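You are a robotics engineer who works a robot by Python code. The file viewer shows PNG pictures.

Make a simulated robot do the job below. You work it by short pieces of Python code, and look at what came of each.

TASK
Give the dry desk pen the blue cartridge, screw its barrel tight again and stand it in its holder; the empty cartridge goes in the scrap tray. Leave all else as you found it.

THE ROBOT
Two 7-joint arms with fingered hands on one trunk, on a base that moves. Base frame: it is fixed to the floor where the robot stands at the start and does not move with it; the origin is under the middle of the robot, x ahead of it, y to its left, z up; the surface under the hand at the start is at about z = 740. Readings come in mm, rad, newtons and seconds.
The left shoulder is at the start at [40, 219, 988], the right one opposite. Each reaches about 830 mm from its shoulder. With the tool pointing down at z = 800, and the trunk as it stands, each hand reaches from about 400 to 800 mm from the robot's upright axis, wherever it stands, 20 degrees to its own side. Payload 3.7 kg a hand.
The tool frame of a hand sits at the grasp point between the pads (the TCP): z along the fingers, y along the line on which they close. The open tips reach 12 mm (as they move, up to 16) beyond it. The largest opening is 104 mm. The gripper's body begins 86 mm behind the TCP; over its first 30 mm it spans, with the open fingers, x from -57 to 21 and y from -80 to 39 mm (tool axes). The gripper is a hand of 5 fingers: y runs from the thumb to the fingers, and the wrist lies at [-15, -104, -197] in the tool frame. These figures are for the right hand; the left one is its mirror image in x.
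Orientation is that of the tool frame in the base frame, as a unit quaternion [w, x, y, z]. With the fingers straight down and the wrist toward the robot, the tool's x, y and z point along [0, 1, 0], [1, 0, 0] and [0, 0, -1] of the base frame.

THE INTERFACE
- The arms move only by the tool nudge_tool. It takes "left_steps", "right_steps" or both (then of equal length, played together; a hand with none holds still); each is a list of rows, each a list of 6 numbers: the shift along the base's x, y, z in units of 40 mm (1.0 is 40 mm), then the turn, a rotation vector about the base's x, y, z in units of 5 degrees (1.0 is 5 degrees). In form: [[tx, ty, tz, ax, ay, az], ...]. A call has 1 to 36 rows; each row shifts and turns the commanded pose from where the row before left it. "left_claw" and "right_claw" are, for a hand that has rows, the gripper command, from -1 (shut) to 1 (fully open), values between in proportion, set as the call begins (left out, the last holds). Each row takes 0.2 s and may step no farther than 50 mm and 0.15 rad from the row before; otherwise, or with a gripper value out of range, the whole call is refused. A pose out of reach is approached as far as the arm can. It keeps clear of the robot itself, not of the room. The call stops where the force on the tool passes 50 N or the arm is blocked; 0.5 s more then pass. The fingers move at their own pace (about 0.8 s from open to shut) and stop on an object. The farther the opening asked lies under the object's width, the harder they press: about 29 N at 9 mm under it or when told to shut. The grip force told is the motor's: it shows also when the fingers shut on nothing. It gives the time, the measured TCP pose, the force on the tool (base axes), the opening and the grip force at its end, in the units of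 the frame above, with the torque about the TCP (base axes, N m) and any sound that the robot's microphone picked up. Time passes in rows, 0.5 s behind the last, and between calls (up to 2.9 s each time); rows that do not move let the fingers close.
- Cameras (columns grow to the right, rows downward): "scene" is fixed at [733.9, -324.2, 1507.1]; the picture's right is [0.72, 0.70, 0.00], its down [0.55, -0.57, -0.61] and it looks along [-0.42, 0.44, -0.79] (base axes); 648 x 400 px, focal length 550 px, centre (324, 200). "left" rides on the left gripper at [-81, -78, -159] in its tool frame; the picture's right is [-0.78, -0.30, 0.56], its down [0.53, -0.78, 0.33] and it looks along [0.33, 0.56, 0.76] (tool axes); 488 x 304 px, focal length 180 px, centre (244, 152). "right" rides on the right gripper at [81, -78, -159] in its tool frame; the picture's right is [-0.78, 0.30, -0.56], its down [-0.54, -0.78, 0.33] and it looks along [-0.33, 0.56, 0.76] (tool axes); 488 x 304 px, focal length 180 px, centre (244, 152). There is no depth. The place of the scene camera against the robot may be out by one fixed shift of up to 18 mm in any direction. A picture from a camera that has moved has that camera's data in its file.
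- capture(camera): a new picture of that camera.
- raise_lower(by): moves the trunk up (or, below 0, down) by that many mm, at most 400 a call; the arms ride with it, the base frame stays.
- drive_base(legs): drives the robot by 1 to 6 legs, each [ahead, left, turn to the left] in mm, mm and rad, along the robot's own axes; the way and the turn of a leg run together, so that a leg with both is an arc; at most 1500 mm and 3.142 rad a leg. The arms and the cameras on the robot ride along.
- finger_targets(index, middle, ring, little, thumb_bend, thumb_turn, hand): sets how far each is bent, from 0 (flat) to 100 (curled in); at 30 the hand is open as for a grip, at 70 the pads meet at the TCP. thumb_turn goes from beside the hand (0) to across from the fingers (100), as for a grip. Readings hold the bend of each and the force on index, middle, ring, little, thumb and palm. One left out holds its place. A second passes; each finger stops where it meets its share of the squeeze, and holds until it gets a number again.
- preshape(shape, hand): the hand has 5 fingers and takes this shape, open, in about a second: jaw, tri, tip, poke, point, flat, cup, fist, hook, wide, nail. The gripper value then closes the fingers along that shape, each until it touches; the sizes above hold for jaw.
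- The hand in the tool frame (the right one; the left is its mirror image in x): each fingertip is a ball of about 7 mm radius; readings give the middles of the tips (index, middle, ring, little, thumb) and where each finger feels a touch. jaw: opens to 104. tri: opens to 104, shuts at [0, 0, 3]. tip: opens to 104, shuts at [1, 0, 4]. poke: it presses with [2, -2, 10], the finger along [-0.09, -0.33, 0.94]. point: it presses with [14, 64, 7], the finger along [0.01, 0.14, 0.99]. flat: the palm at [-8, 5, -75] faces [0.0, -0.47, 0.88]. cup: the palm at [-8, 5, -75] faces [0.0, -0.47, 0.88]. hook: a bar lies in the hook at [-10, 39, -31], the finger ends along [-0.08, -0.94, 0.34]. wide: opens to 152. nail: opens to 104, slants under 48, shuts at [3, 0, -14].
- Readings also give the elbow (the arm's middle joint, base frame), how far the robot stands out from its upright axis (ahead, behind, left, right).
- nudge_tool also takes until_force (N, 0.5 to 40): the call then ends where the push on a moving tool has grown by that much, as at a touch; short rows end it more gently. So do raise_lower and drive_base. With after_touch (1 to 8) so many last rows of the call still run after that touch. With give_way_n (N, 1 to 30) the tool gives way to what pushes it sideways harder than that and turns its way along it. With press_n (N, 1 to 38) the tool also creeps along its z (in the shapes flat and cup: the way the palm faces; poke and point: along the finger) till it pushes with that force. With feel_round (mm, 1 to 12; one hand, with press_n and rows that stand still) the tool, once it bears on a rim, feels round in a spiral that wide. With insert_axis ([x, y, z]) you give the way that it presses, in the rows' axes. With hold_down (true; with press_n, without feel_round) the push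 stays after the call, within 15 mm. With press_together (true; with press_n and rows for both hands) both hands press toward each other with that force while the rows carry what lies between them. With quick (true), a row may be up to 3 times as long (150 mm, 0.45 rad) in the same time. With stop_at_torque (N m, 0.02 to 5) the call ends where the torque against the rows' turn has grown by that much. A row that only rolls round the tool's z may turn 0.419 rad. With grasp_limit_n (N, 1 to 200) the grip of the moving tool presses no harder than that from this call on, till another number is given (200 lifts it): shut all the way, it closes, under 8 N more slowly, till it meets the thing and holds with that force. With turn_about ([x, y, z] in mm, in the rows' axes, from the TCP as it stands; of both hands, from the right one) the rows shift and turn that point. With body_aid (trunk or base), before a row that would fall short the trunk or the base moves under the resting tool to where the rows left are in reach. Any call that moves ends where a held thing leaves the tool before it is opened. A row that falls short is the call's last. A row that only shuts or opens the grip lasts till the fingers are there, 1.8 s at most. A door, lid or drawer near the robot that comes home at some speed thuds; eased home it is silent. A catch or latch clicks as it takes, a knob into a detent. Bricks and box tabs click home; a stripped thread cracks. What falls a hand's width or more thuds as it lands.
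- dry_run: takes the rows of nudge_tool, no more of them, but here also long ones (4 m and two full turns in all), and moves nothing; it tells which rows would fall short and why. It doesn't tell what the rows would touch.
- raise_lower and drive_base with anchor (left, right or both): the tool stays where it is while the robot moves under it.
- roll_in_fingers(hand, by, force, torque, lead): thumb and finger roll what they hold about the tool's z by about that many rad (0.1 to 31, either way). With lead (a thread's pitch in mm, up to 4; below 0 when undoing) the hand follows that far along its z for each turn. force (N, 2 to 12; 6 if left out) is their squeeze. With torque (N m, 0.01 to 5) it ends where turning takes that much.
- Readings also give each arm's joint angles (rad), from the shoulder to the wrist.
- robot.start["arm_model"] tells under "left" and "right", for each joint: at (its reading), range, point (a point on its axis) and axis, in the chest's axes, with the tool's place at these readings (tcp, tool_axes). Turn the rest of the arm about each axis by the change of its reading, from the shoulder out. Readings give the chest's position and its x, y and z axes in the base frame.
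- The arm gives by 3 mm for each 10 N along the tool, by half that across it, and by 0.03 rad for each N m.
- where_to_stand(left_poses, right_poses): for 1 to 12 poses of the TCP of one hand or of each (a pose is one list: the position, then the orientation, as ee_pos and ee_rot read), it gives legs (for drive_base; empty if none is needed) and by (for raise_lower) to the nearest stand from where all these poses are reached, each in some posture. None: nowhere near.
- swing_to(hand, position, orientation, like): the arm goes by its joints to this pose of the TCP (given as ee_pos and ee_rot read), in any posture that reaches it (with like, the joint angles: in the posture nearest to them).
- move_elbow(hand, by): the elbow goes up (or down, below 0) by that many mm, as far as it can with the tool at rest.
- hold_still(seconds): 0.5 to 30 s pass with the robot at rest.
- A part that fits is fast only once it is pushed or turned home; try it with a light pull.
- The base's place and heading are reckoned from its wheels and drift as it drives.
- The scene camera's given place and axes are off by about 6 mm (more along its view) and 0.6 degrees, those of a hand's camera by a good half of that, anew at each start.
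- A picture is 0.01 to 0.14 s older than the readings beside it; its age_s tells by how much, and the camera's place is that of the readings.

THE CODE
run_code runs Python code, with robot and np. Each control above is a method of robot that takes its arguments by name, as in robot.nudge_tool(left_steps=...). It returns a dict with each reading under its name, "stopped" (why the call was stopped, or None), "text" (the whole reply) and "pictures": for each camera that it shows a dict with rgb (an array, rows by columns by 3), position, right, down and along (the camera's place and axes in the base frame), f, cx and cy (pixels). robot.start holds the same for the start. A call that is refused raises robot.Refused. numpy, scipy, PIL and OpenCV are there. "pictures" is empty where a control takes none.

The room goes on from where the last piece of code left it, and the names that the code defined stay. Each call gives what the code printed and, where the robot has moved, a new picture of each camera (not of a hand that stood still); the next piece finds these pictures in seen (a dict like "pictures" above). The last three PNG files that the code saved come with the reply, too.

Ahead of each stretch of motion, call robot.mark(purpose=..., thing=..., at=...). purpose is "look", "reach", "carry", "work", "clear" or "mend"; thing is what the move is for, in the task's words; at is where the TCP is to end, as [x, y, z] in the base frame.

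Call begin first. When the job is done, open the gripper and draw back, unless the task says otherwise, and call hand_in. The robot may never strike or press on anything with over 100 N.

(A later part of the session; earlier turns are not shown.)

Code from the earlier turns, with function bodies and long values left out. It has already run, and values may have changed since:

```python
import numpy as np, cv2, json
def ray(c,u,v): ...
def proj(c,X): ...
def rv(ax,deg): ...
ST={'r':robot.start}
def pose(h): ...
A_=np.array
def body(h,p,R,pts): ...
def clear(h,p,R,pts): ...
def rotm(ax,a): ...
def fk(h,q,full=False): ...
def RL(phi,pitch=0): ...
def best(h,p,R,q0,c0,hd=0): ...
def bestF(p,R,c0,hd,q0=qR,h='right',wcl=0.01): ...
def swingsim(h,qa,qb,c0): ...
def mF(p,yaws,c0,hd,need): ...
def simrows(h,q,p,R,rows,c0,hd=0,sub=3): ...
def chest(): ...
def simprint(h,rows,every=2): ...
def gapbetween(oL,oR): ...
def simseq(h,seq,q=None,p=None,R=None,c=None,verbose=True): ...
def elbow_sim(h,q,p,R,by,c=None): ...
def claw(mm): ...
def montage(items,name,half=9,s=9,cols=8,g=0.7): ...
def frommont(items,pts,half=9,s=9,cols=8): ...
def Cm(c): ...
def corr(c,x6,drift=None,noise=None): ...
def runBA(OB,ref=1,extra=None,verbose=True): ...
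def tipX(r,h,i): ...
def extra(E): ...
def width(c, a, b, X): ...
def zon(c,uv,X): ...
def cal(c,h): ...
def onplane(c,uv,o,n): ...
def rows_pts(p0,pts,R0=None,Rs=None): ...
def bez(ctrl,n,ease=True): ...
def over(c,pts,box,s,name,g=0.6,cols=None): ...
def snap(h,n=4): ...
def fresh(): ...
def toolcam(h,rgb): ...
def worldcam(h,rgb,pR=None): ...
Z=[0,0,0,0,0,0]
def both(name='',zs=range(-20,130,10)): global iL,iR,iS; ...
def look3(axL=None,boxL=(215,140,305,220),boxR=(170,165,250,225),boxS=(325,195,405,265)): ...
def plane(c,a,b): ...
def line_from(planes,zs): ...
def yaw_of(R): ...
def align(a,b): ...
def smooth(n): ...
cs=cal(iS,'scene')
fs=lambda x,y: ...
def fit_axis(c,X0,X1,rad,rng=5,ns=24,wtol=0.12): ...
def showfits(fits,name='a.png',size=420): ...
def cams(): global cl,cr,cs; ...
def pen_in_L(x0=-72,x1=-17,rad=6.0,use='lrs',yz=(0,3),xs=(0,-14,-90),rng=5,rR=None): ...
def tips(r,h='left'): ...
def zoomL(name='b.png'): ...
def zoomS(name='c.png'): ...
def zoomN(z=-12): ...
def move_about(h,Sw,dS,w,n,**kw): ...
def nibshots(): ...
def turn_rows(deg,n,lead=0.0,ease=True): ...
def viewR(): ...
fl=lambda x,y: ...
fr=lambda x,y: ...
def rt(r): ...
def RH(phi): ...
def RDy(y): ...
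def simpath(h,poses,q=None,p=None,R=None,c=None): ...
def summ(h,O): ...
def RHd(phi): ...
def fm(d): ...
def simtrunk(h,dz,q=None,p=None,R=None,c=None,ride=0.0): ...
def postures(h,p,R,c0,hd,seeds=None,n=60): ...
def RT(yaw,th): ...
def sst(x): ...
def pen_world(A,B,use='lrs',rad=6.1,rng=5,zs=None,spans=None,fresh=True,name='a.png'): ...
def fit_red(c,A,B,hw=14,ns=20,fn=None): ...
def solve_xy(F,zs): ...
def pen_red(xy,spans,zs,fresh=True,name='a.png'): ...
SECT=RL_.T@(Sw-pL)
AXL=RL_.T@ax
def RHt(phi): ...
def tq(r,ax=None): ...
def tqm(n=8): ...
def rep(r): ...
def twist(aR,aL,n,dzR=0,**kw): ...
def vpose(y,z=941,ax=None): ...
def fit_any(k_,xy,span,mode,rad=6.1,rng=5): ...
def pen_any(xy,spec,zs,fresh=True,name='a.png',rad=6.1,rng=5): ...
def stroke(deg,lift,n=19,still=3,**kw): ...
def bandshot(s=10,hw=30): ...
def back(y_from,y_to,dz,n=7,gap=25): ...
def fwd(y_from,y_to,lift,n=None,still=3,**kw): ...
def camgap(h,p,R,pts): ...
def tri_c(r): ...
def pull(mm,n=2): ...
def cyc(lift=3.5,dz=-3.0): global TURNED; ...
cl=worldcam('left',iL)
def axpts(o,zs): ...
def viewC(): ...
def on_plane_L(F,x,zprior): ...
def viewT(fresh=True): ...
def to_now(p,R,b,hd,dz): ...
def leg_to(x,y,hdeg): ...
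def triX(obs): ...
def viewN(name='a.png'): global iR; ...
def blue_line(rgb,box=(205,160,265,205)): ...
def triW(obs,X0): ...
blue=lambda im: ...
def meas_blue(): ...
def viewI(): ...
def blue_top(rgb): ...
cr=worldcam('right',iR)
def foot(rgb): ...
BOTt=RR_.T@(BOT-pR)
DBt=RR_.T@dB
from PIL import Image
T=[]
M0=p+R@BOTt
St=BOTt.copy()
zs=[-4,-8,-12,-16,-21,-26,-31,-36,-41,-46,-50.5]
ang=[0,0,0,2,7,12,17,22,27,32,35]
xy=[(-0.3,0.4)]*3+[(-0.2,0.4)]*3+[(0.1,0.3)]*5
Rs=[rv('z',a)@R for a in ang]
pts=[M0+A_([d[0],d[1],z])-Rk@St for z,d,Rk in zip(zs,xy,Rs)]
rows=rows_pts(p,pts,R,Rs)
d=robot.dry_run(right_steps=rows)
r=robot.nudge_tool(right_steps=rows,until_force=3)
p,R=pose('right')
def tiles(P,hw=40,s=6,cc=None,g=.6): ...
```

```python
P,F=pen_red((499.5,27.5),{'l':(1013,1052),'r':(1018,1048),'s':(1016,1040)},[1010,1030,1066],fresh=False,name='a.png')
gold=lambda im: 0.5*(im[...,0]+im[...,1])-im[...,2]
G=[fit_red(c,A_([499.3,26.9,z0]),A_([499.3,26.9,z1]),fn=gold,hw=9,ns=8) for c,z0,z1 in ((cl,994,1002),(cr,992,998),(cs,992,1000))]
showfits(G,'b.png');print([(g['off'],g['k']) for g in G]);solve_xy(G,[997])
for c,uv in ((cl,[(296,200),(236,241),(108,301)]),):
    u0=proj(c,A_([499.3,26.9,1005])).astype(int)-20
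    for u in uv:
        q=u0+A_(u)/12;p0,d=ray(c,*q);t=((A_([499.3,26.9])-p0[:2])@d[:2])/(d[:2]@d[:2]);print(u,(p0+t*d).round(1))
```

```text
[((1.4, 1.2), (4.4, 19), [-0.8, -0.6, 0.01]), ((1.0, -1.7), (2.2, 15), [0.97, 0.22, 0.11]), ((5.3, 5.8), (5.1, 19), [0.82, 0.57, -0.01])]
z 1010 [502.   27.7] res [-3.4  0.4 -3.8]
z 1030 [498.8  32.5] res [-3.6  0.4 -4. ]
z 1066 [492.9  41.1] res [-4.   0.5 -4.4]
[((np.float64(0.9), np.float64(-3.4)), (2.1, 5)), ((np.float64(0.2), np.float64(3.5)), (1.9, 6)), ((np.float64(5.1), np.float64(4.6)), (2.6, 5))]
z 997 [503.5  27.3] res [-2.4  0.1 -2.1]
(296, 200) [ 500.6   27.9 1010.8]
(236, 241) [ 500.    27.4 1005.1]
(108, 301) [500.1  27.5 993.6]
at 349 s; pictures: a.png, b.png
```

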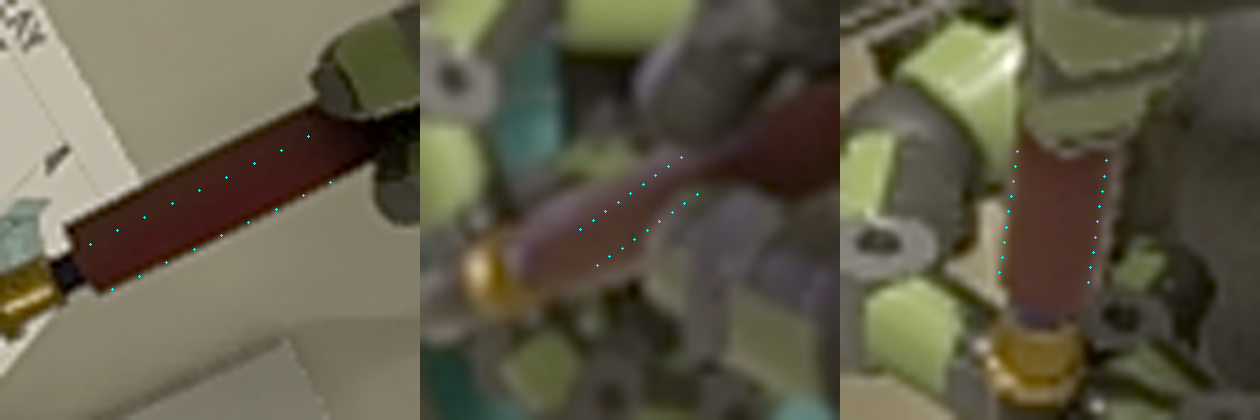

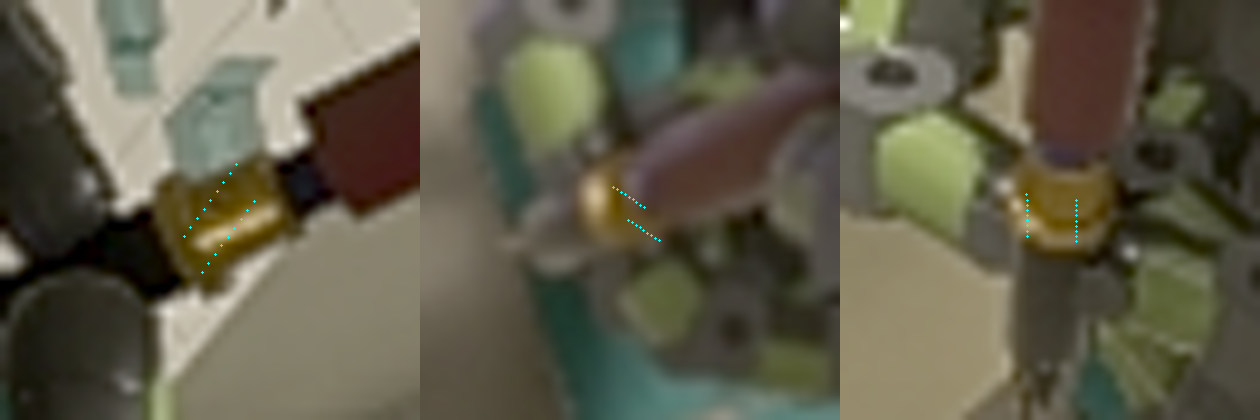

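```python
p,R=pose('right')
rows=[[-0.2/40,-0.6/40,-1.5/40,0,0,0],[-0.15/40,-0.4/40,-1.5/40,0,0,0]]+[[0,0,-1.5/40,0,0,0]]*7
robot.mark(purpose='carry',thing='barrel onto the pen section',at=[float(p[0]-.3),float(p[1]-1),float(p[2]-12)])
r=robot.nudge_tool(right_steps=rows,right_claw=-1,until_force=2.5);rep(r);rt(r)
p,R=pose('right');print(p,p+R@BOTt,R@DBt,yaw_of(R))
cams();Image.fromarray(tiles([499.3,26.9,1005],hw=20,s=12,g=.5)).save('a.png')
```

```text
t 351.7 stopped in row 9 (right hand): the force on the tool changed by as much as was asked; the commanded pose now lies on the row's line, as far along as the tool got Tax [0.047, 0.01] FL [0.6, 0.2, -1.2] FR [-0.2, 0.7, 0.7] {}
   l [[-4.6, 7.1, -14.1], [-3.1, -10.5, -14.8]] [[-3.3, 2.0, -9.0], [-2.2, -6.8, -8.7]] [24.6, 28.1] 1.5
   r [[8.0, 4.4, 4.2], [-0.3, -11.3, 3.3]] [[3.8, 4.2, 4.6], [-2.3, -5.8, 4.1]] [6.6, 6.9] 2.5
R tips [[8.0, 4.4, 4.2], [-9.3, 9.5, 4.4], [-0.3, -11.3, 3.3]] touch [[3.8, 4.2, 4.6], [-6.0, 5.9, 3.9], None, None, [-2.3, -5.8, 4.1]] ff [6.6, 5.5, 0.0, 0.0, 6.9, 0.0] bend [70.0, 68.0, 100.0, 100.0, 68.0, 100.0] Tz L/R 0.04 0.01
[ 500.1   24.1 1057.2] [ 498.62086014   26.70149067 1001.47330314] [-0.0033354  -0.00389391  0.99998686] 134.6616722363617
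at 352 s; pictures: scene, right, a.png
```

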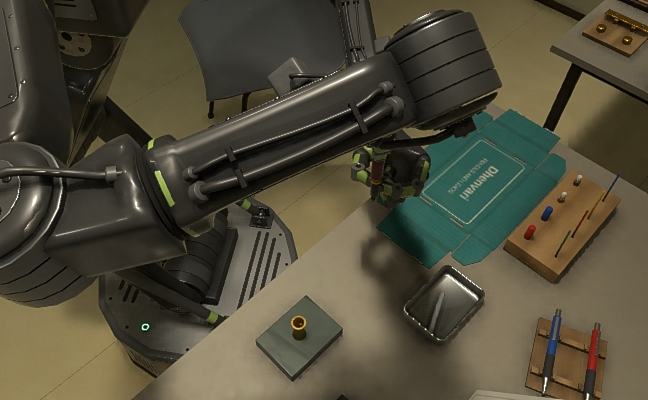

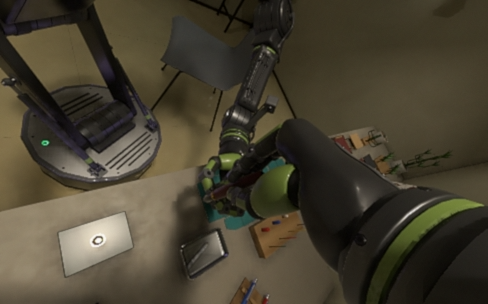

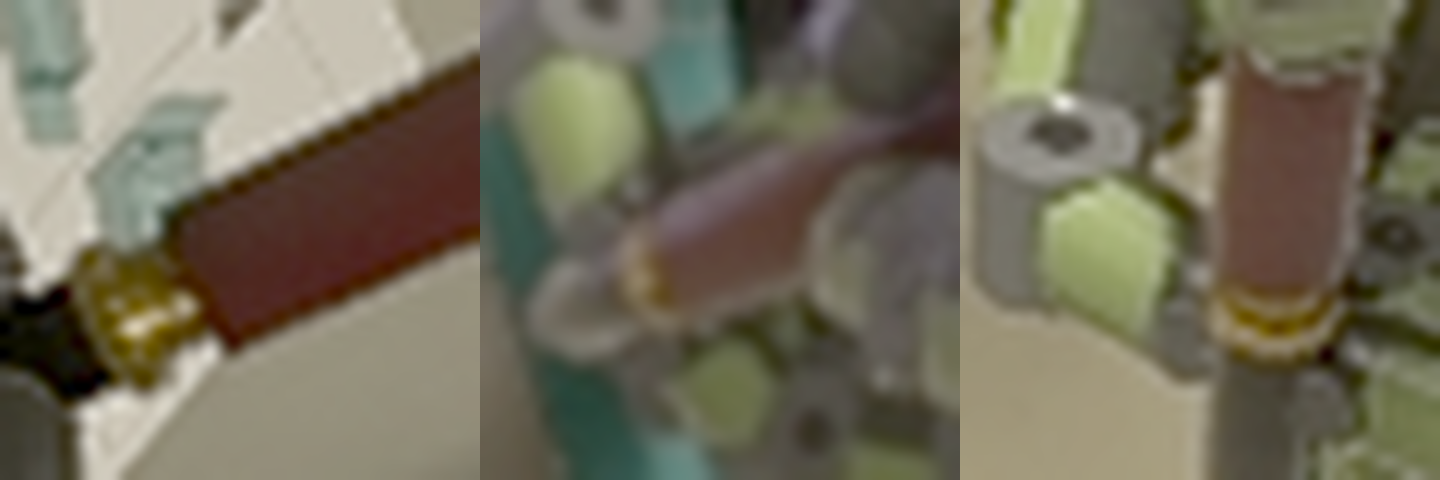

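```python
r=ST['r'];p,R=pose('right');c,rad=tri_c(r);print(c,rad,p+R@A_([c[0],c[1],3.5]))
def stroke_rows(deg,dz,ax,step=8.4):
    p,R=pose('right');n=int(np.ceil(abs(deg)/step))+1
    wt=np.ones(n);wt[[0,-1]]=0.55;s=np.cumsum(wt)/wt.sum()
    Sw=A_([ax[0],ax[1],p[2]]);St=R.T@(Sw-p)
    Rs=[rv('z',deg*k)@R for k in s];zz=dz*(0.5*np.minimum(s*5,1)+0.5*s)
    pts=[Sw+A_([0,0,z])-Rk@St for z,Rk in zip(zz,Rs)]
    return rows_pts(p,pts,R,Rs),pts[-1]
cw=p+R@A_([c[0],c[1],3.5])
rows,pe=stroke_rows(-140,-1.5,cw)
print(robot.dry_run(right_steps=rows)['text'],pe)
```

```text
[-2.7  0. ] 11.6 [ 501.89041464   26.11132966 1053.6944375 ]
every row is in reach
right fingertips at the last pose, as now bent (base frame): [[508.0, 36.0, 1051.0], [511.0, 19.0, 1052.0], [491.0, 3.0, 1121.0], [489.0, -8.0, 1125.0], [491.0, 30.0, 1052.0]] [ 501.96909404   28.80295392 1055.7       ]
at 352 s; pictures: scene
```

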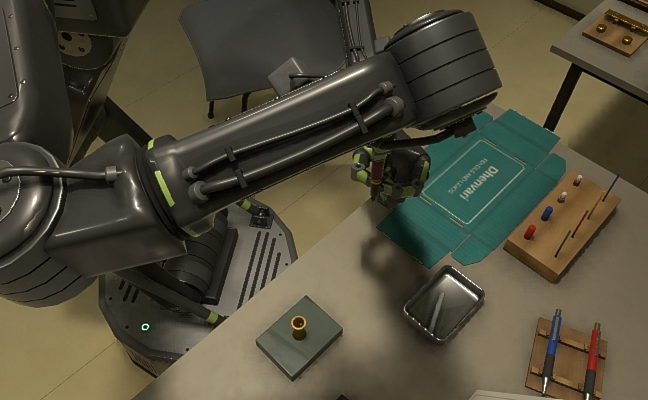

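```python
F=[fit_axis(cl,[500,27.2,1004],[500.5,27,1043],6.1,rng=3),fit_axis(cr,[500,27.2,1006],[500.5,27,1032],6.1,rng=3),fit_axis(cr,[500.5,27.,1075],[500.5,27,1092],5.8,rng=6),fit_axis(cl,[500.5,27.,1070],[500.5,27,1090],5.8,rng=5)]
showfits(F,'a.png',360);print([(f['off'],f['k'],f['plane'][1].round(2)) for f in F])
solve_xy(F[:2],[1000,1020,1054]);solve_xy(F[2:],[1075,1090])
```

```text
[((np.float64(2.0), np.float64(2.2)), 1.06, array([-0.79, -0.61,  0.  ])), ((np.float64(-1.0), np.float64(-1.7)), 1, array([1.  , 0.06, 0.01])), ((np.float64(-1.3), np.float64(-6.0)), 0.88, array([0.92, 0.31, 0.24])), ((np.float64(2.5), np.float64(4.4)), 0.88, array([-0.78, -0.62, -0.08]))]
z 1000 [498.8  25.6] res [ 0. -0.]
z 1020 [498.6  26. ] res [ 0. -0.]
z 1054 [498.3  26.7] res [ 0. -0.]
z 1075 [500.6  22.6] res [-0.  0.]
z 1090 [495.1  27.7] res [0. 0.]
at 352 s; pictures: a.png
```

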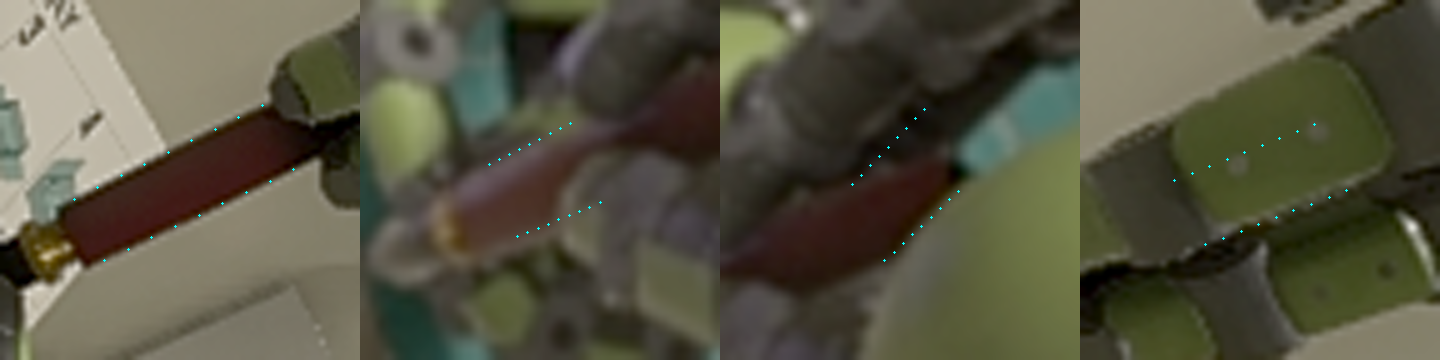

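```python
rows,pe=stroke_rows(-140,-1.5,(500.4,26.7))
AXW=A_([499.6,26.8,1000.])
BS=[bandshot()]
robot.mark(purpose='work',thing='screw the barrel onto the pen',at=[float(x) for x in pe])
r=robot.nudge_tool(right_steps=rows,right_claw=-1,stop_at_torque=0.12);rep(r);rt(r);print(tri_c(r))
p,R=pose('right');print(p,yaw_of(R),r['right_joint angles'])
BS.append(bandshot());Image.fromarray(np.hstack(BS[-2:])).save('a.png')
```

```text
t 355.9 None Tax [0.023, -0.01] FL [0.4, -0.3, -0.3] FR [0.5, -0.5, 0.1] {}
   l [[-4.6, 7.1, -14.1], [-3.1, -10.5, -14.8]] [[-3.0, 3.5, -8.7], [-1.6, -7.5, -8.9]] [25.1, 29.5] 1.5
   r [[8.3, 4.8, 4.1], [-0.3, -11.3, 3.3]] [[3.9, 3.0, 4.1], [-1.1, -5.8, 2.3]] [6.7, 7.7] 3.0
R tips [[8.3, 4.8, 4.1], [-9.3, 9.5, 4.4], [-0.3, -11.3, 3.3]] touch [[3.9, 3.0, 4.1], [-5.5, 6.3, 4.2], None, None, [-1.1, -5.8, 2.3]] ff [6.7, 7.5, 0.0, 0.0, 7.7, 0.0] bend [71.0, 68.0, 100.0, 100.0, 68.0, 100.0] Tz L/R 0.02 -0.01
(array([-2.4,  0.2]), 11.6)
[ 498.4   28.4 1055.9] -5.1164671134077935 [1.457, 0.965, -1.344, 2.293, 0.935, -1.967, 1.845]
at 356 s; pictures: scene, right, a.png
```

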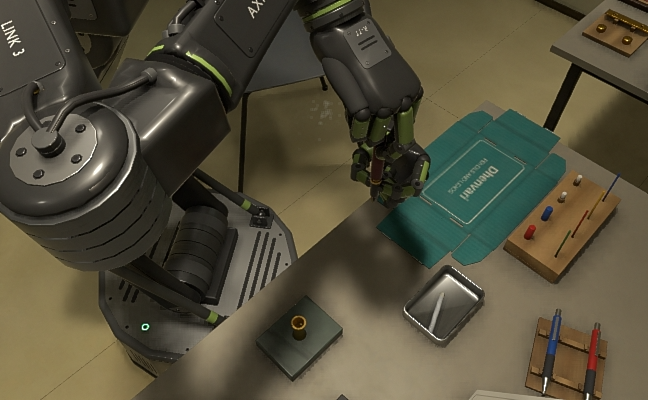

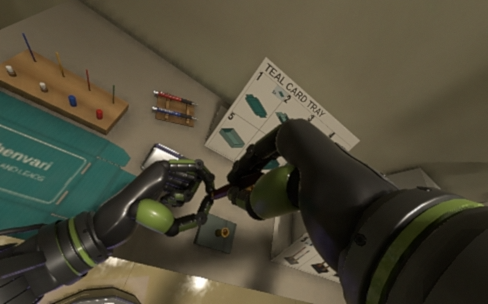

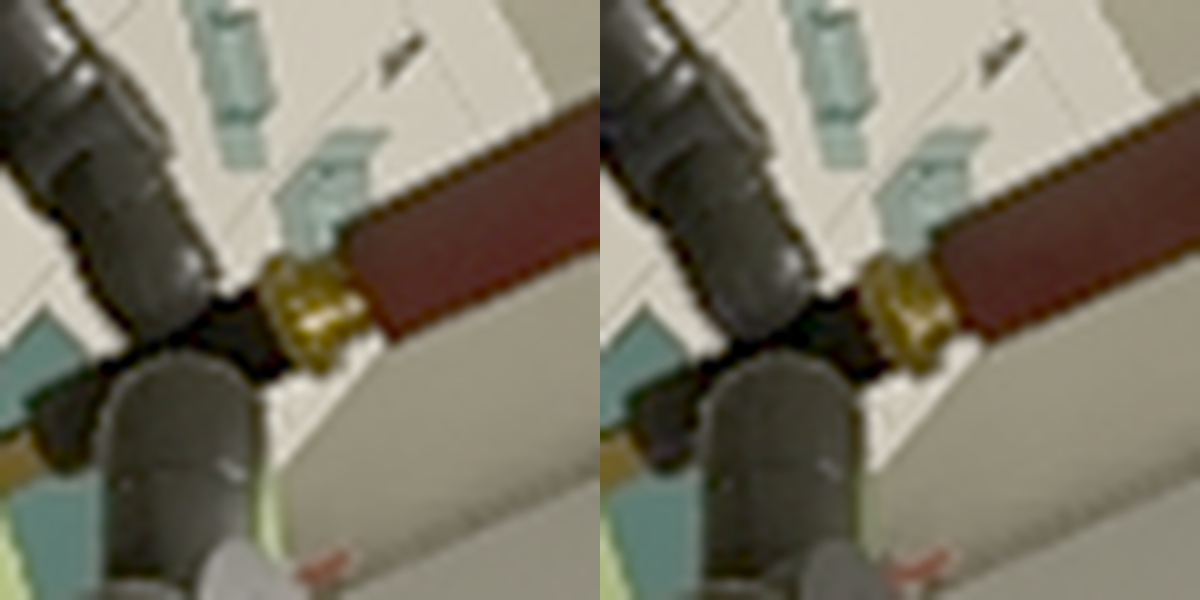

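```python
AXW=A_([499.7,26.7,1000.]);CT=A_([-0.3,0.1,0.])
p,R=pose('right');y0=yaw_of(R)
ys=[y0+6]+list(np.linspace(y0+6,135,7)[1:])
G0=A_([0.3,0.1,0]);Rs=[RDy(y) for y in ys];pts=[A_([AXW[0],AXW[1],1056.])-Rk@G0 for Rk in Rs]
rows=[Z]+rows_pts(p,pts,R,Rs)
print(np.round(rows,2))
robot.mark(purpose='work',thing='screw the barrel onto the pen',at=[float(x) for x in pts[-1]])
r=robot.nudge_tool(right_steps=rows,right_claw=claw(25));rep(r);rt(r)
p,R=pose('right');print(p,yaw_of(R),R[:,2],r['right_joint angles'])
cams()
F=[fit_axis(cl,[499,26,1004],[499,26.5,1040],6.1,rng=3),fit_axis(cr,[499,26,1012],[499,26.5,1070],6.1,rng=4)]
showfits(F,'a.png',480);print([(f['off'],f['k'],f['plane'][1].round(2)) for f in F])
X=solve_xy(F,[1000,1054]);print(R.T@(X[1]-p))
```

```text
[[ 0.    0.    0.    0.    0.    0.  ]
 [ 0.03 -0.05  0.   -0.07  0.55  1.2 ]
 [ 0.   -0.    0.    0.    0.    4.47]
 [ 0.    0.    0.    0.    0.    4.47]
 [ 0.    0.    0.    0.    0.    4.47]
 [ 0.    0.    0.    0.    0.    4.47]
 [ 0.    0.    0.    0.    0.    4.47]
 [-0.    0.    0.    0.    0.    4.47]]
t 359.0 None Tax [-0.02, 0.03] FL [-0.2, 0.4, 0.1] FR [-1.1, 0.1, 0.0] {}
   l [[-4.6, 7.1, -14.1], [-3.1, -10.5, -14.8]] [[-2.6, 3.6, -8.7], [-2.1, -6.7, -9.6]] [25.0, 28.4] 1.5
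   r [[9.1, 18.7, 3.6], [0.6, -19.9, 3.4]] None [0.1, 0.0] 24.4
R tips [[9.1, 18.7, 3.6], [-8.2, 19.8, 3.7], [0.6, -19.9, 3.4]] touch None ff [0.1, 0.0, 0.0, 0.0, 0.0, 0.0] bend [60.0, 60.0, 95.0, 96.0, 61.0, 100.0] Tz L/R -0.02 0.03
[ 500.5   26.8 1055.5] 134.77329755496893 [-4.35653220e-04  6.30697964e-03 -9.99980016e-01] [1.405, 1.101, -1.241, 1.679, 2.105, -1.485, -1.147]
[((np.float64(0.9), np.float64(1.7)), 1.06, array([-0.79, -0.61, -0.01])), ((np.float64(2.1), np.float64(1.6)), 0.88, array([1.  , 0.  , 0.02]))]
z 1000 [501.8  21. ] res [ 0. -0.]
z 1054 [500.9  21.2] res [ 0. -0.]
[ 3.63809173 -4.23870599  1.46471531]
at 359 s; pictures: scene, right, a.png
```

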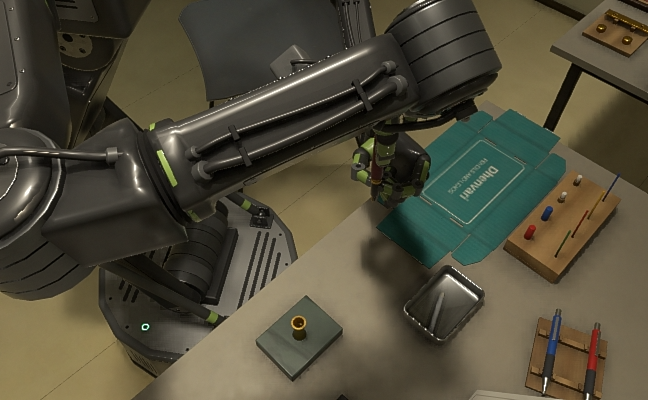

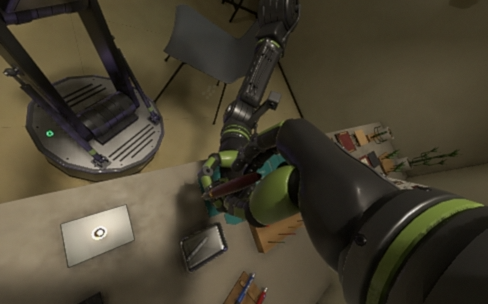

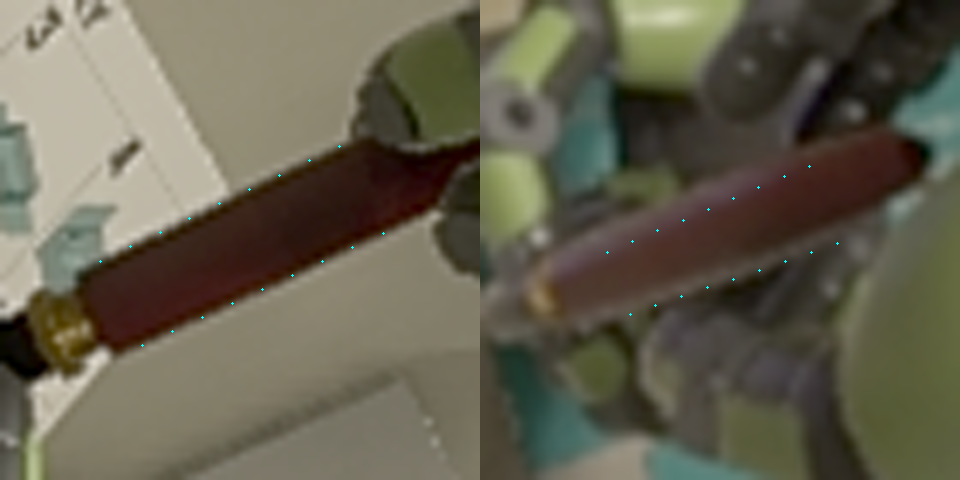

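```python
robot.mark(purpose='work',thing='screw the barrel onto the pen',at=[499.7,26.7,1055.])
r=fwd(135,-5,-1.0,still=0,stop_at_torque=0.12);print(tri_c(r))
BS.append(bandshot());Image.fromarray(np.hstack(BS[-2:])).save('a.png')
```

```text
t 364.1 None Tax [-0.02, -0.001] FL [0.3, -0.7, -2.6] FR [-0.4, -0.4, 1.8] {}
   l [[-4.6, 7.1, -14.1], [-3.1, -10.5, -14.8]] [[-2.8, 3.3, -9.0], [-0.6, -7.5, -9.6]] [25.4, 23.8] 1.8
   r [[7.5, 11.1, 3.6], [-0.8, -9.8, 2.3]] [[5.6, 6.7, 4.2], [1.4, -4.9, 3.1]] [10.5, 9.5] 4.1
R tips [[7.5, 11.1, 3.6], [-8.4, 4.5, 3.1], [-0.8, -9.8, 2.3]] touch [[5.6, 6.7, 4.2], [-4.3, 4.1, 4.8], None, None, [1.4, -4.9, 3.1]] ff [10.5, 5.7, 0.1, 0.0, 9.5, 0.1] bend [66.0, 71.0, 100.0, 100.0, 68.0, 100.0] Tz L/R -0.02 0.0
mean None None centre [ 501.8   25.6 1054.9] yaw -5
(array([2.4, 1. ]), 11.3)
at 364 s; pictures: scene, right, a.png
```

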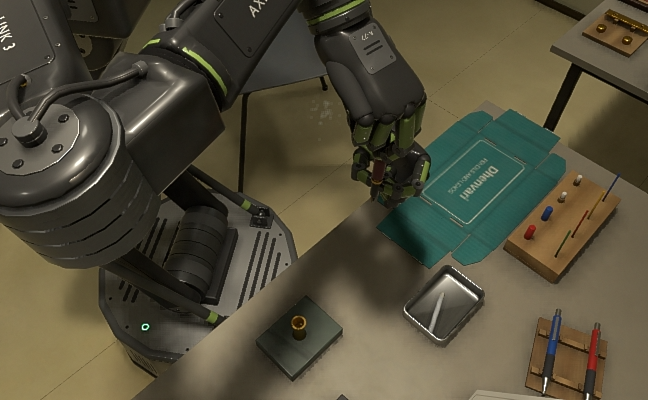

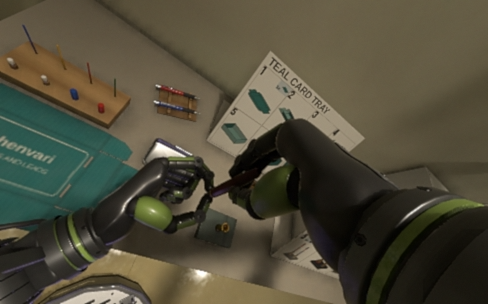

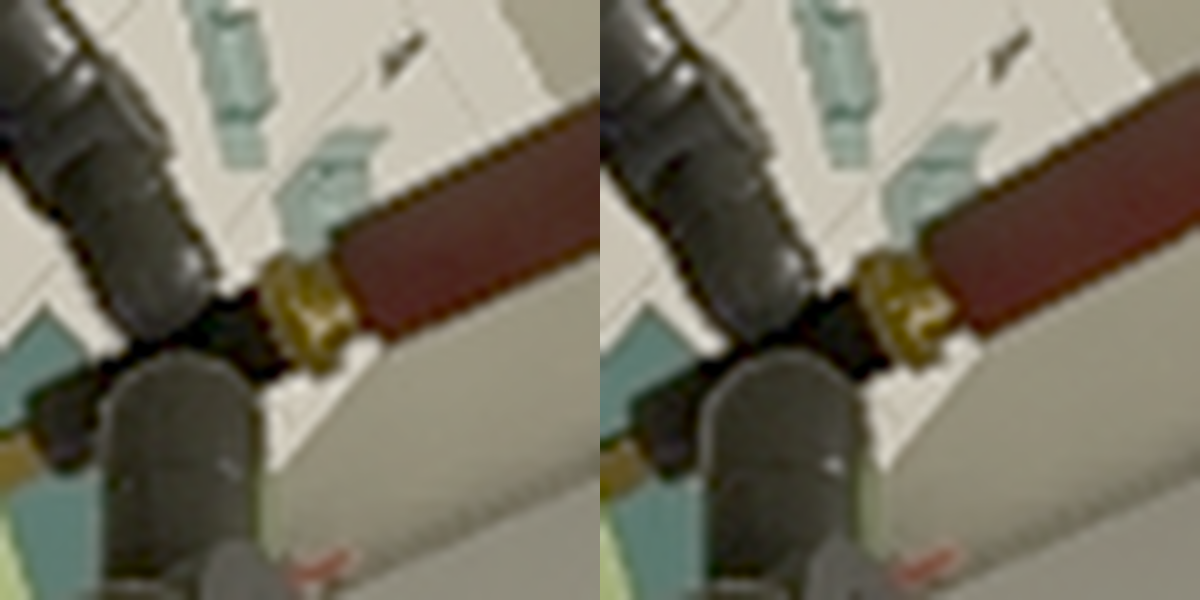

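```python
def rewind(ax,z=1055.5,y1=135,G0=A_([0.3,0.1,0])):
    p,R=pose('right');y0=yaw_of(R)
    ys=[y0+5]+list(np.linspace(y0+5,y1,7)[1:])
    Rs=[RDy(y) for y in ys];pts=[A_([ax[0],ax[1],z])-Rk@G0 for Rk in Rs]
    rows=[Z]+rows_pts(p,pts,R,Rs)
    r=robot.nudge_tool(right_steps=rows,right_claw=claw(25));ST['r']=r
    p,R=pose('right');print('rewind t',r['time_s'],r['stopped'],p,round(yaw_of(R)),r['right_joint angles']);return r
def grip_turn(ax,deg=-140,dz=-1.0,T=0.12):
    r=robot.nudge_tool(right_steps=[Z],right_claw=-1);ST['r']=r
    p,R=pose('right');c,rad=tri_c(r);St=A_([c[0],c[1],0]);Sw=p+R@St
    print('grip',c,rad,Sw.round(1),A_(r['right_finger forces'])[[0,1,4]],r['left_contact_force'])
    n=int(np.ceil(abs(deg)/8.4))+1;wt=np.ones(n);wt[[0,-1]]=0.55;s=np.cumsum(wt)/wt.sum()
    dS=np.r_[np.clip((A_(ax[:2])-Sw[:2])*0.6,-2,2),dz]
    Rs=[rv('z',deg*k)@R for k in s];pts=[Sw+dS*k-Rk@St for k,Rk in zip(s,Rs)]
    r=robot.nudge_tool(right_steps=rows_pts(p,pts,R,Rs),stop_at_torque=T);rep(r)
    p,R=pose('right');c,rad=tri_c(r);print('end',c,rad,(p+R@A_([c[0],c[1],0])).round(1),round(yaw_of(R)),A_(r['right_finger forces'])[[0,1,4]]);return r
AXW=A_([499.3,26.4,1000.])
robot.mark(purpose='work',thing='screw the barrel onto the pen',at=[499.7,26.7,1055.])
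rewind((500.2,26.7));b=bandshot()
grip_turn(AXW)
BS.append(bandshot());Image.fromarray(np.hstack([b,BS[-1]])).save('a.png')
```

```text
rewind t 367.0 None [ 498.    27.  1055.7] 135 [1.414, 1.103, -1.271, 1.684, 2.107, -1.466, -1.15]
grip [-2.4 -0.7] 12.2 [ 500.8   29.2 1055.1] [2.2 3.7 5.8] [0.2, 0.3, 0.2]
t 372.8 None Tax [0.004, -0.013] FL [-0.7, 0.0, -1.4] FR [0.6, -0.5, 2.6] {}
   l [[-4.6, 7.1, -14.1], [-3.1, -10.5, -14.8]] [[-2.5, 2.6, -9.0], [-3.3, -6.7, -9.5]] [24.7, 24.2] 1.8
   r [[7.7, 6.1, 3.6], [-0.4, -12.0, 3.0]] [[2.9, 3.0, 3.2], [-1.7, -7.2, 3.3]] [2.1, 6.6] 6.0
end [-1.5 -0.6] 11.4 [ 501.    27.5 1053.7] -5 [2.1 6.1 6.6]
at 373 s; pictures: scene, right, a.png
```

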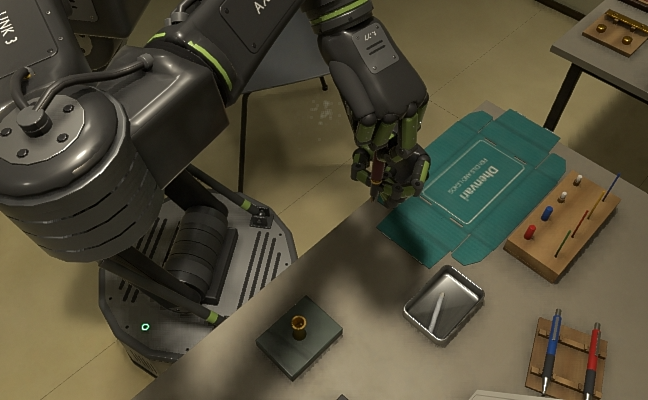

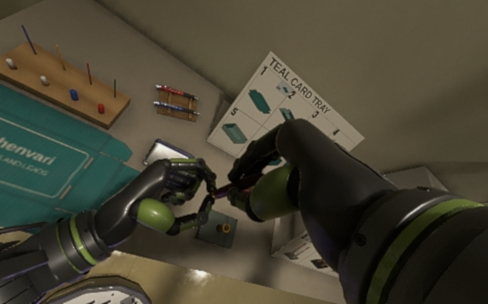

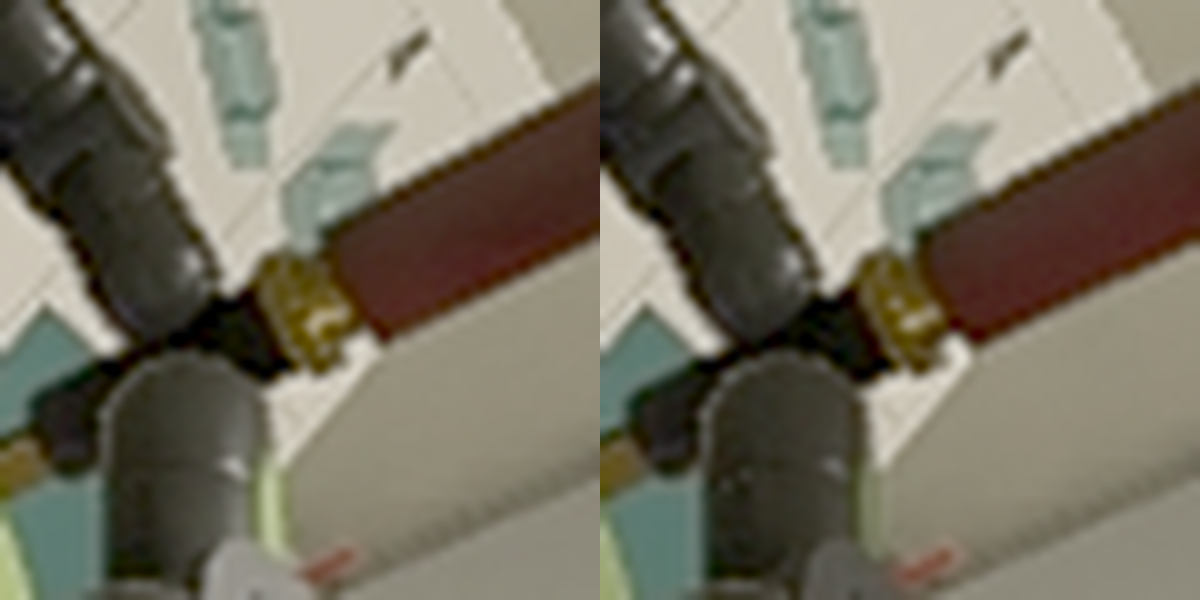

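```python
LAST={'p0':A_([498.,27.,1055.7])}
# the commanded shift of the last stroke, reckoned from its rows
St=A_([-2.4,-0.7,0]);LAST['d']=A_([-0.9,-1.68,-1.0])+RDy(135)@St-RDy(-5)@St;LAST['yaw']=-5
def rewind(ax,z=1055.5,y1=135,G0=A_([0.4,0.1,0])):
    y0=LAST['yaw'];ys=list(np.linspace(y0,y1,7)[1:]);tgt=A_([ax[0],ax[1],z])-RDy(y1)@G0
    d=tgt-LAST['p0']-LAST['d'];pts=[d*min(1,(i+1)/3) for i in range(6)]
    r=robot.nudge_tool(right_steps=[Z]+rows_pts(np.zeros(3),pts,RDy(y0),[RDy(y) for y in ys]),right_claw=claw(25));ST['r']=r
    p,R=pose('right');print('rewind t',r['time_s'],r['stopped'],p,tgt.round(1),round(yaw_of(R)),R[:,2].round(3),r['right_joint angles']);return r
def grip_turn(ax,deg=-140,dz=-0.4,T=0.12):
    r=robot.nudge_tool(right_steps=[Z],right_claw=-1);ST['r']=r
    p,R=pose('right');c,rad=tri_c(r);St=A_([c[0],c[1],0]);Sw=p+R@St;y0=yaw_of(R)
    print('grip',c,rad,Sw.round(1),A_(r['right_finger forces'])[[0,1,4]],r['left_contact_force'])
    n=int(np.ceil(abs(deg)/8.4))+1;wt=np.ones(n);wt[[0,-1]]=0.55;s=np.cumsum(wt)/wt.sum()
    dS=np.r_[np.clip((A_(ax[:2])-Sw[:2])*0.6,-2,2),dz]
    Rs=[rv('z',deg*k)@R for k in s];pts=[Sw+dS*k-Rk@St for k,Rk in zip(s,Rs)]
    LAST.update(p0=p,d=pts[-1]-p,yaw=y0+deg,bar=Sw+dS)
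    r=robot.nudge_tool(right_steps=rows_pts(p,pts,R,Rs),stop_at_torque=T);rep(r)
    p,R=pose('right');c,rad=tri_c(r);print('end',c,rad,(p+R@A_([c[0],c[1],0])).round(1),round(yaw_of(R)),A_(r['right_finger forces'])[[0,1,4]]);return r
LAST['bar']=A_([500,27.6,0])
robot.mark(purpose='work',thing='screw the barrel onto the pen',at=[499.7,26.7,1055.])
for i in range(3):
    rewind(LAST['bar']);r=grip_turn(AXW);BS.append(bandshot(s=8))
    if r['stopped'] or abs(tri_c(r)[0][0])>3.5 or abs(r['right_contact_force'][2])>4: break
Image.fromarray(np.hstack(BS[-(i+1):])).save('a.png')
```

```text
rewind t 375.5 None [ 502.2   28.5 1054.6] [ 500.4   27.8 1055.5] 135 [ 0.002  0.005 -1.   ] [1.449, 1.103, -1.321, 1.67, 2.121, -1.452, -1.173]
grip [ 2.4 -0.9] 13.1 [ 501.    26.6 1054.2] [1.4 0.5 1.6] [-0.2, 0.2, -0.3]
t 381.1 None Tax [0.045, 0.04] FL [0.5, 0.2, 1.2] FR [-0.1, 0.0, -2.4] {}
   l [[-4.6, 7.1, -14.1], [-3.1, -10.5, -14.8]] [[-4.5, 2.3, -8.5], [-3.0, -7.3, -9.8]] [24.9, 24.4] 1.6
   r [[9.4, 10.2, 3.9], [-0.2, -10.8, 3.1]] [[7.4, 6.0, 3.9], [1.5, -5.9, 2.4]] [8.0, 8.0] 2.6
end [2.7 0.6] 11.7 [ 501.5   25.4 1054.4] -6 [8.  3.2 8. ]
rewind t 383.9 None [ 500.1   26.4 1056.6] [ 500.3   26.7 1055.5] 135 [ 0.004  0.006 -1.   ] [1.464, 1.112, -1.34, 1.684, 2.131, -1.449, -1.176]
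grip [-2.1 -1. ] 13.8 [ 501.7   27.3 1056.6] [0.6 0.  0.5] [0.3, 0.2, -0.8]
t 389.5 None Tax [0.009, 0.021] FL [0.9, -1.3, 0.2] FR [-0.2, 0.1, 0.4] {}
   l [[-3.8, 6.3, -13.1], [-3.1, -10.5, -14.8]] [[-2.5, 3.1, -9.8], [-2.2, -7.3, -10.2]] [25.5, 24.4] 1.4
   r [[9.1, 6.0, 3.6], [-1.4, -11.9, 2.7]] [[3.8, 3.4, 3.9], [-1.9, -5.9, 3.5]] [2.5, 6.8] 5.4
end [-1.4  0.1] 12.0 [ 502.9   28.2 1055.2] -5 [2.5 4.9 6.8]
rewind t 392.1 None [ 500.7   27.2 1054.7] [ 500.6   27.  1055.5] 135 [ 0.     0.004 -1.   ] [1.435, 1.107, -1.312, 1.679, 2.119, -1.452, -1.175]
grip [-1.  -1.5] 13.1 [ 502.    27.  1054.5] [0.9 1.1 1.9] [0.3, 0.3, -0.7]
t 397.5 None Tax [-0.023, -0.035] FL [1.3, 1.0, -0.8] FR [-1.8, 0.9, 0.3] {}
   l [[-3.7, 7.4, -12.0], [-1.5, -10.8, -15.3]] [[-5.1, 2.5, -9.1], [-0.8, -6.3, -9.5]] [26.4, 23.8] 1.3
   r [[8.6, 6.8, 2.9], [0.1, -11.0, 3.1]] [[5.1, 4.9, 3.8], [0.5, -6.1, 3.3]] [4.7, 10.4] 4.1
end [-0.4  0.2] 11.2 [ 502.8   26.9 1054.1] -5 [ 4.7  5.7 10.4]
at 398 s; pictures: scene, a.png
```

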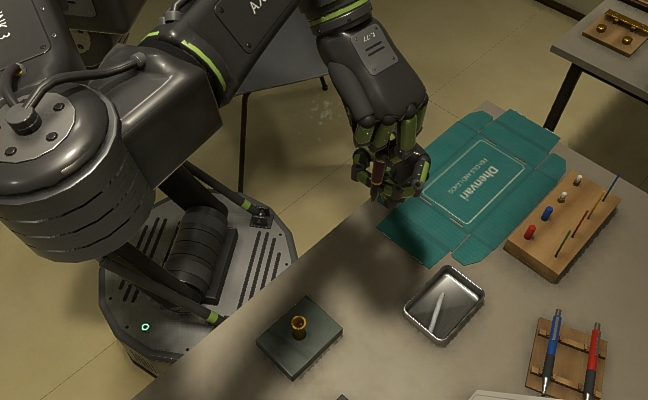

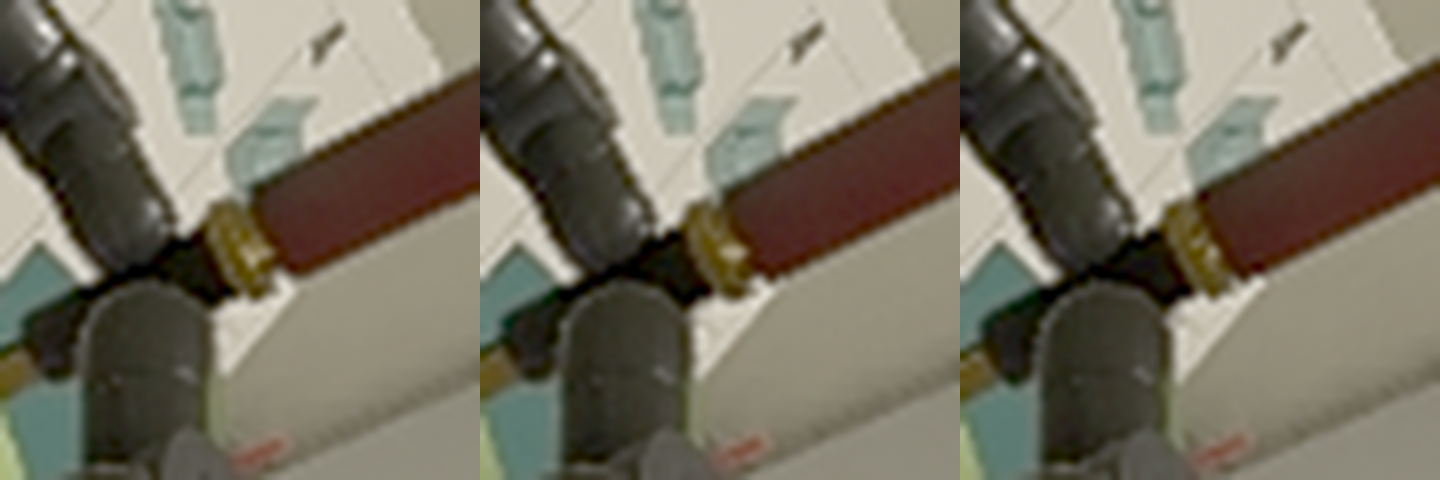

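```python
def grip_turn(dS,deg=-140,T=0.10):
    r=robot.nudge_tool(right_steps=[Z],right_claw=-1);ST['r']=r
    p,R=pose('right');c,rad=tri_c(r);St=A_([c[0],c[1],0]);Sw=p+R@St;y0=yaw_of(R)
    print('grip',c,rad,Sw.round(1),A_(r['right_finger forces'])[[0,1,4]],r['left_contact_force'])
    n=int(np.ceil(abs(deg)/8.4))+1;wt=np.ones(n);wt[[0,-1]]=0.55;s=np.cumsum(wt)/wt.sum();dS=A_(dS,float)
    Rs=[rv('z',deg*k)@R for k in s];pts=[Sw+dS*k-Rk@St for k,Rk in zip(s,Rs)]
    LAST.update(p0=p,d=pts[-1]-p,yaw=y0+deg,bar=Sw+dS)
    r=robot.nudge_tool(right_steps=rows_pts(p,pts,R,Rs)+[Z]*2,stop_at_torque=T);rep(r)
    p,R=pose('right');c,rad=tri_c(r);print('end',c,rad,(p+R@A_([c[0],c[1],0])).round(1),round(yaw_of(R)),A_(r['right_finger forces'])[[0,1,4]],r.get('left_mean force'),r.get('right_mean force'));return r
robot.mark(purpose='work',thing='screw the barrel onto the pen',at=[499.7,26.7,1054.])
rewind((501.5,27.0),z=1054.5);b=bandshot(s=8);print(ST['r']['left_fingertips'])
r=grip_turn((-3,-0.5,-0.4));BS.append(bandshot(s=8))
Image.fromarray(np.hstack([BS[-2],b,BS[-1]])).save('a.png')
```

```text
rewind t 400.5 None [ 503.1   25.4 1055.1] [ 501.9   27.2 1054.5] 135 [ 0.     0.004 -1.   ] [1.475, 1.108, -1.36, 1.669, 2.136, -1.442, -1.185]
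[[-3.7, 7.4, -12.0], [8.2, -2.4, -58.0], [24.5, -4.6, -65.0], [37.4, -5.1, -70.3], [-1.5, -10.8, -15.3]]
grip [1.5 1.3] 12.2 [ 501.    25.6 1054.8] [3.5 2.8 5.5] [0.8, -0.3, 0.2]
t 406.4 None Tax [0.015, 0.044] FL [-1.1, 0.7, -0.2] FR [0.4, -1.0, 0.3] {}
   l [[-3.7, 7.4, -12.0], [-1.5, -10.8, -15.3]] [[-1.1, 3.3, -8.7], [-4.6, -6.1, -8.9]] [25.1, 24.6] 1.3
   r [[9.4, 9.7, 4.3], [0.4, -10.0, 2.4]] [[6.9, 5.9, 4.3], [0.7, -5.4, 3.5]] [5.0, 5.6] 5.0
end [1.3 1.5] 11.5 [ 497.9   26.3 1055.6] -5 [5.  2.7 5.6] [-0.88, -0.26, 0.58] [1.18, -0.53, 0.47]
at 406 s; pictures: scene, right, a.png
```

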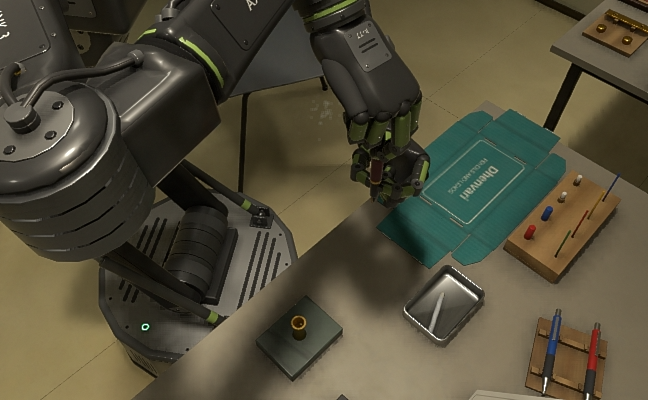

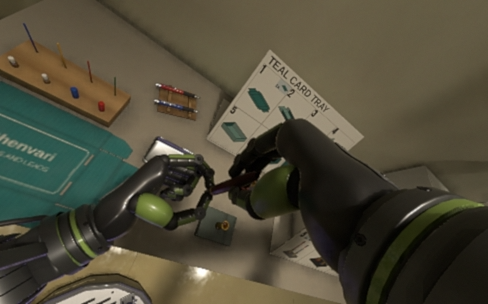

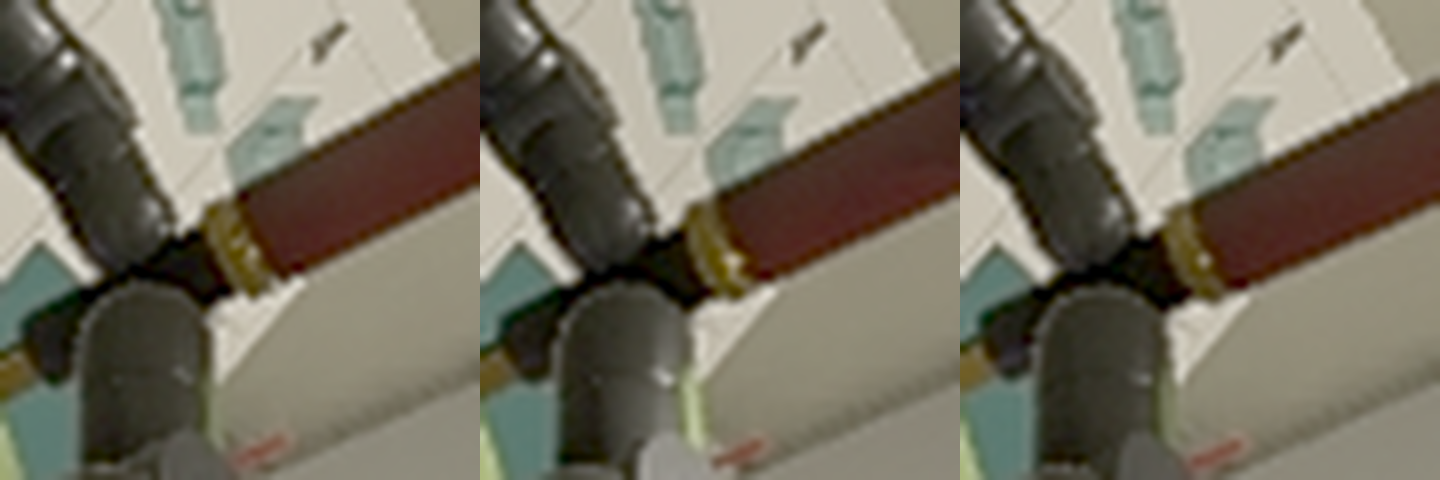

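```python
robot.mark(purpose='work',thing='screw the barrel onto the pen',at=[499.7,26.7,1054.])
rewind((499.2,26.0),z=1054.0);b=bandshot(s=16,hw=15)
r=grip_turn((0,0.3,-0.4),T=0.09);BS.append(bandshot(s=16,hw=15))
Image.fromarray(np.hstack([b,BS[-1]])).save('a.png');print(r['text'][:200])
```

```text
rewind t 409.2 None [ 497.6   25.2 1056.1] [ 499.6   26.2 1054. ] 135 [ 0.001  0.007 -1.   ] [1.449, 1.114, -1.333, 1.691, 2.124, -1.436, -1.173]
grip [-1.2 -2.5] 13.8 [ 501.    26.2 1054.8] [0.4 0.1 0.6] [-1.0, -0.1, -0.9]
t 415.0 None Tax [-0.012, 0.04] FL [1.3, -0.6, -1.4] FR [-1.1, -0.2, -0.2] {}
   l [[-3.7, 7.4, -12.0], [-3.5, -10.7, -15.5]] [[-3.7, 3.1, -8.9], [-1.7, -6.1, -9.4]] [24.0, 22.7] 0.9
   r [[9.0, 5.3, 2.5], [-1.0, -11.4, 3.4]] [[4.1, 3.6, 2.6], [-1.5, -6.8, 2.5]] [4.3, 8.4] 4.3
end [-0.8 -0.2] 11.3 [ 503.1   26.4 1054.5] -5 [4.3 6.1 8.4] [1.02, -0.29, -0.07] [-1.12, -0.03, 0.25]
time_s: 415.0
left_ee_pos: [504.6, 18.0, 979.7]
left_ee_rot: [0.602, 0.397, 0.496, -0.484]
left_contact_force: [1.3, -0.6, -1.4]
left_mean force: [1.02, -0.29, -0.07]
left_torque: [-0.01, 0.06, -0.02]
at 415 s; pictures: scene, right, a.png
```

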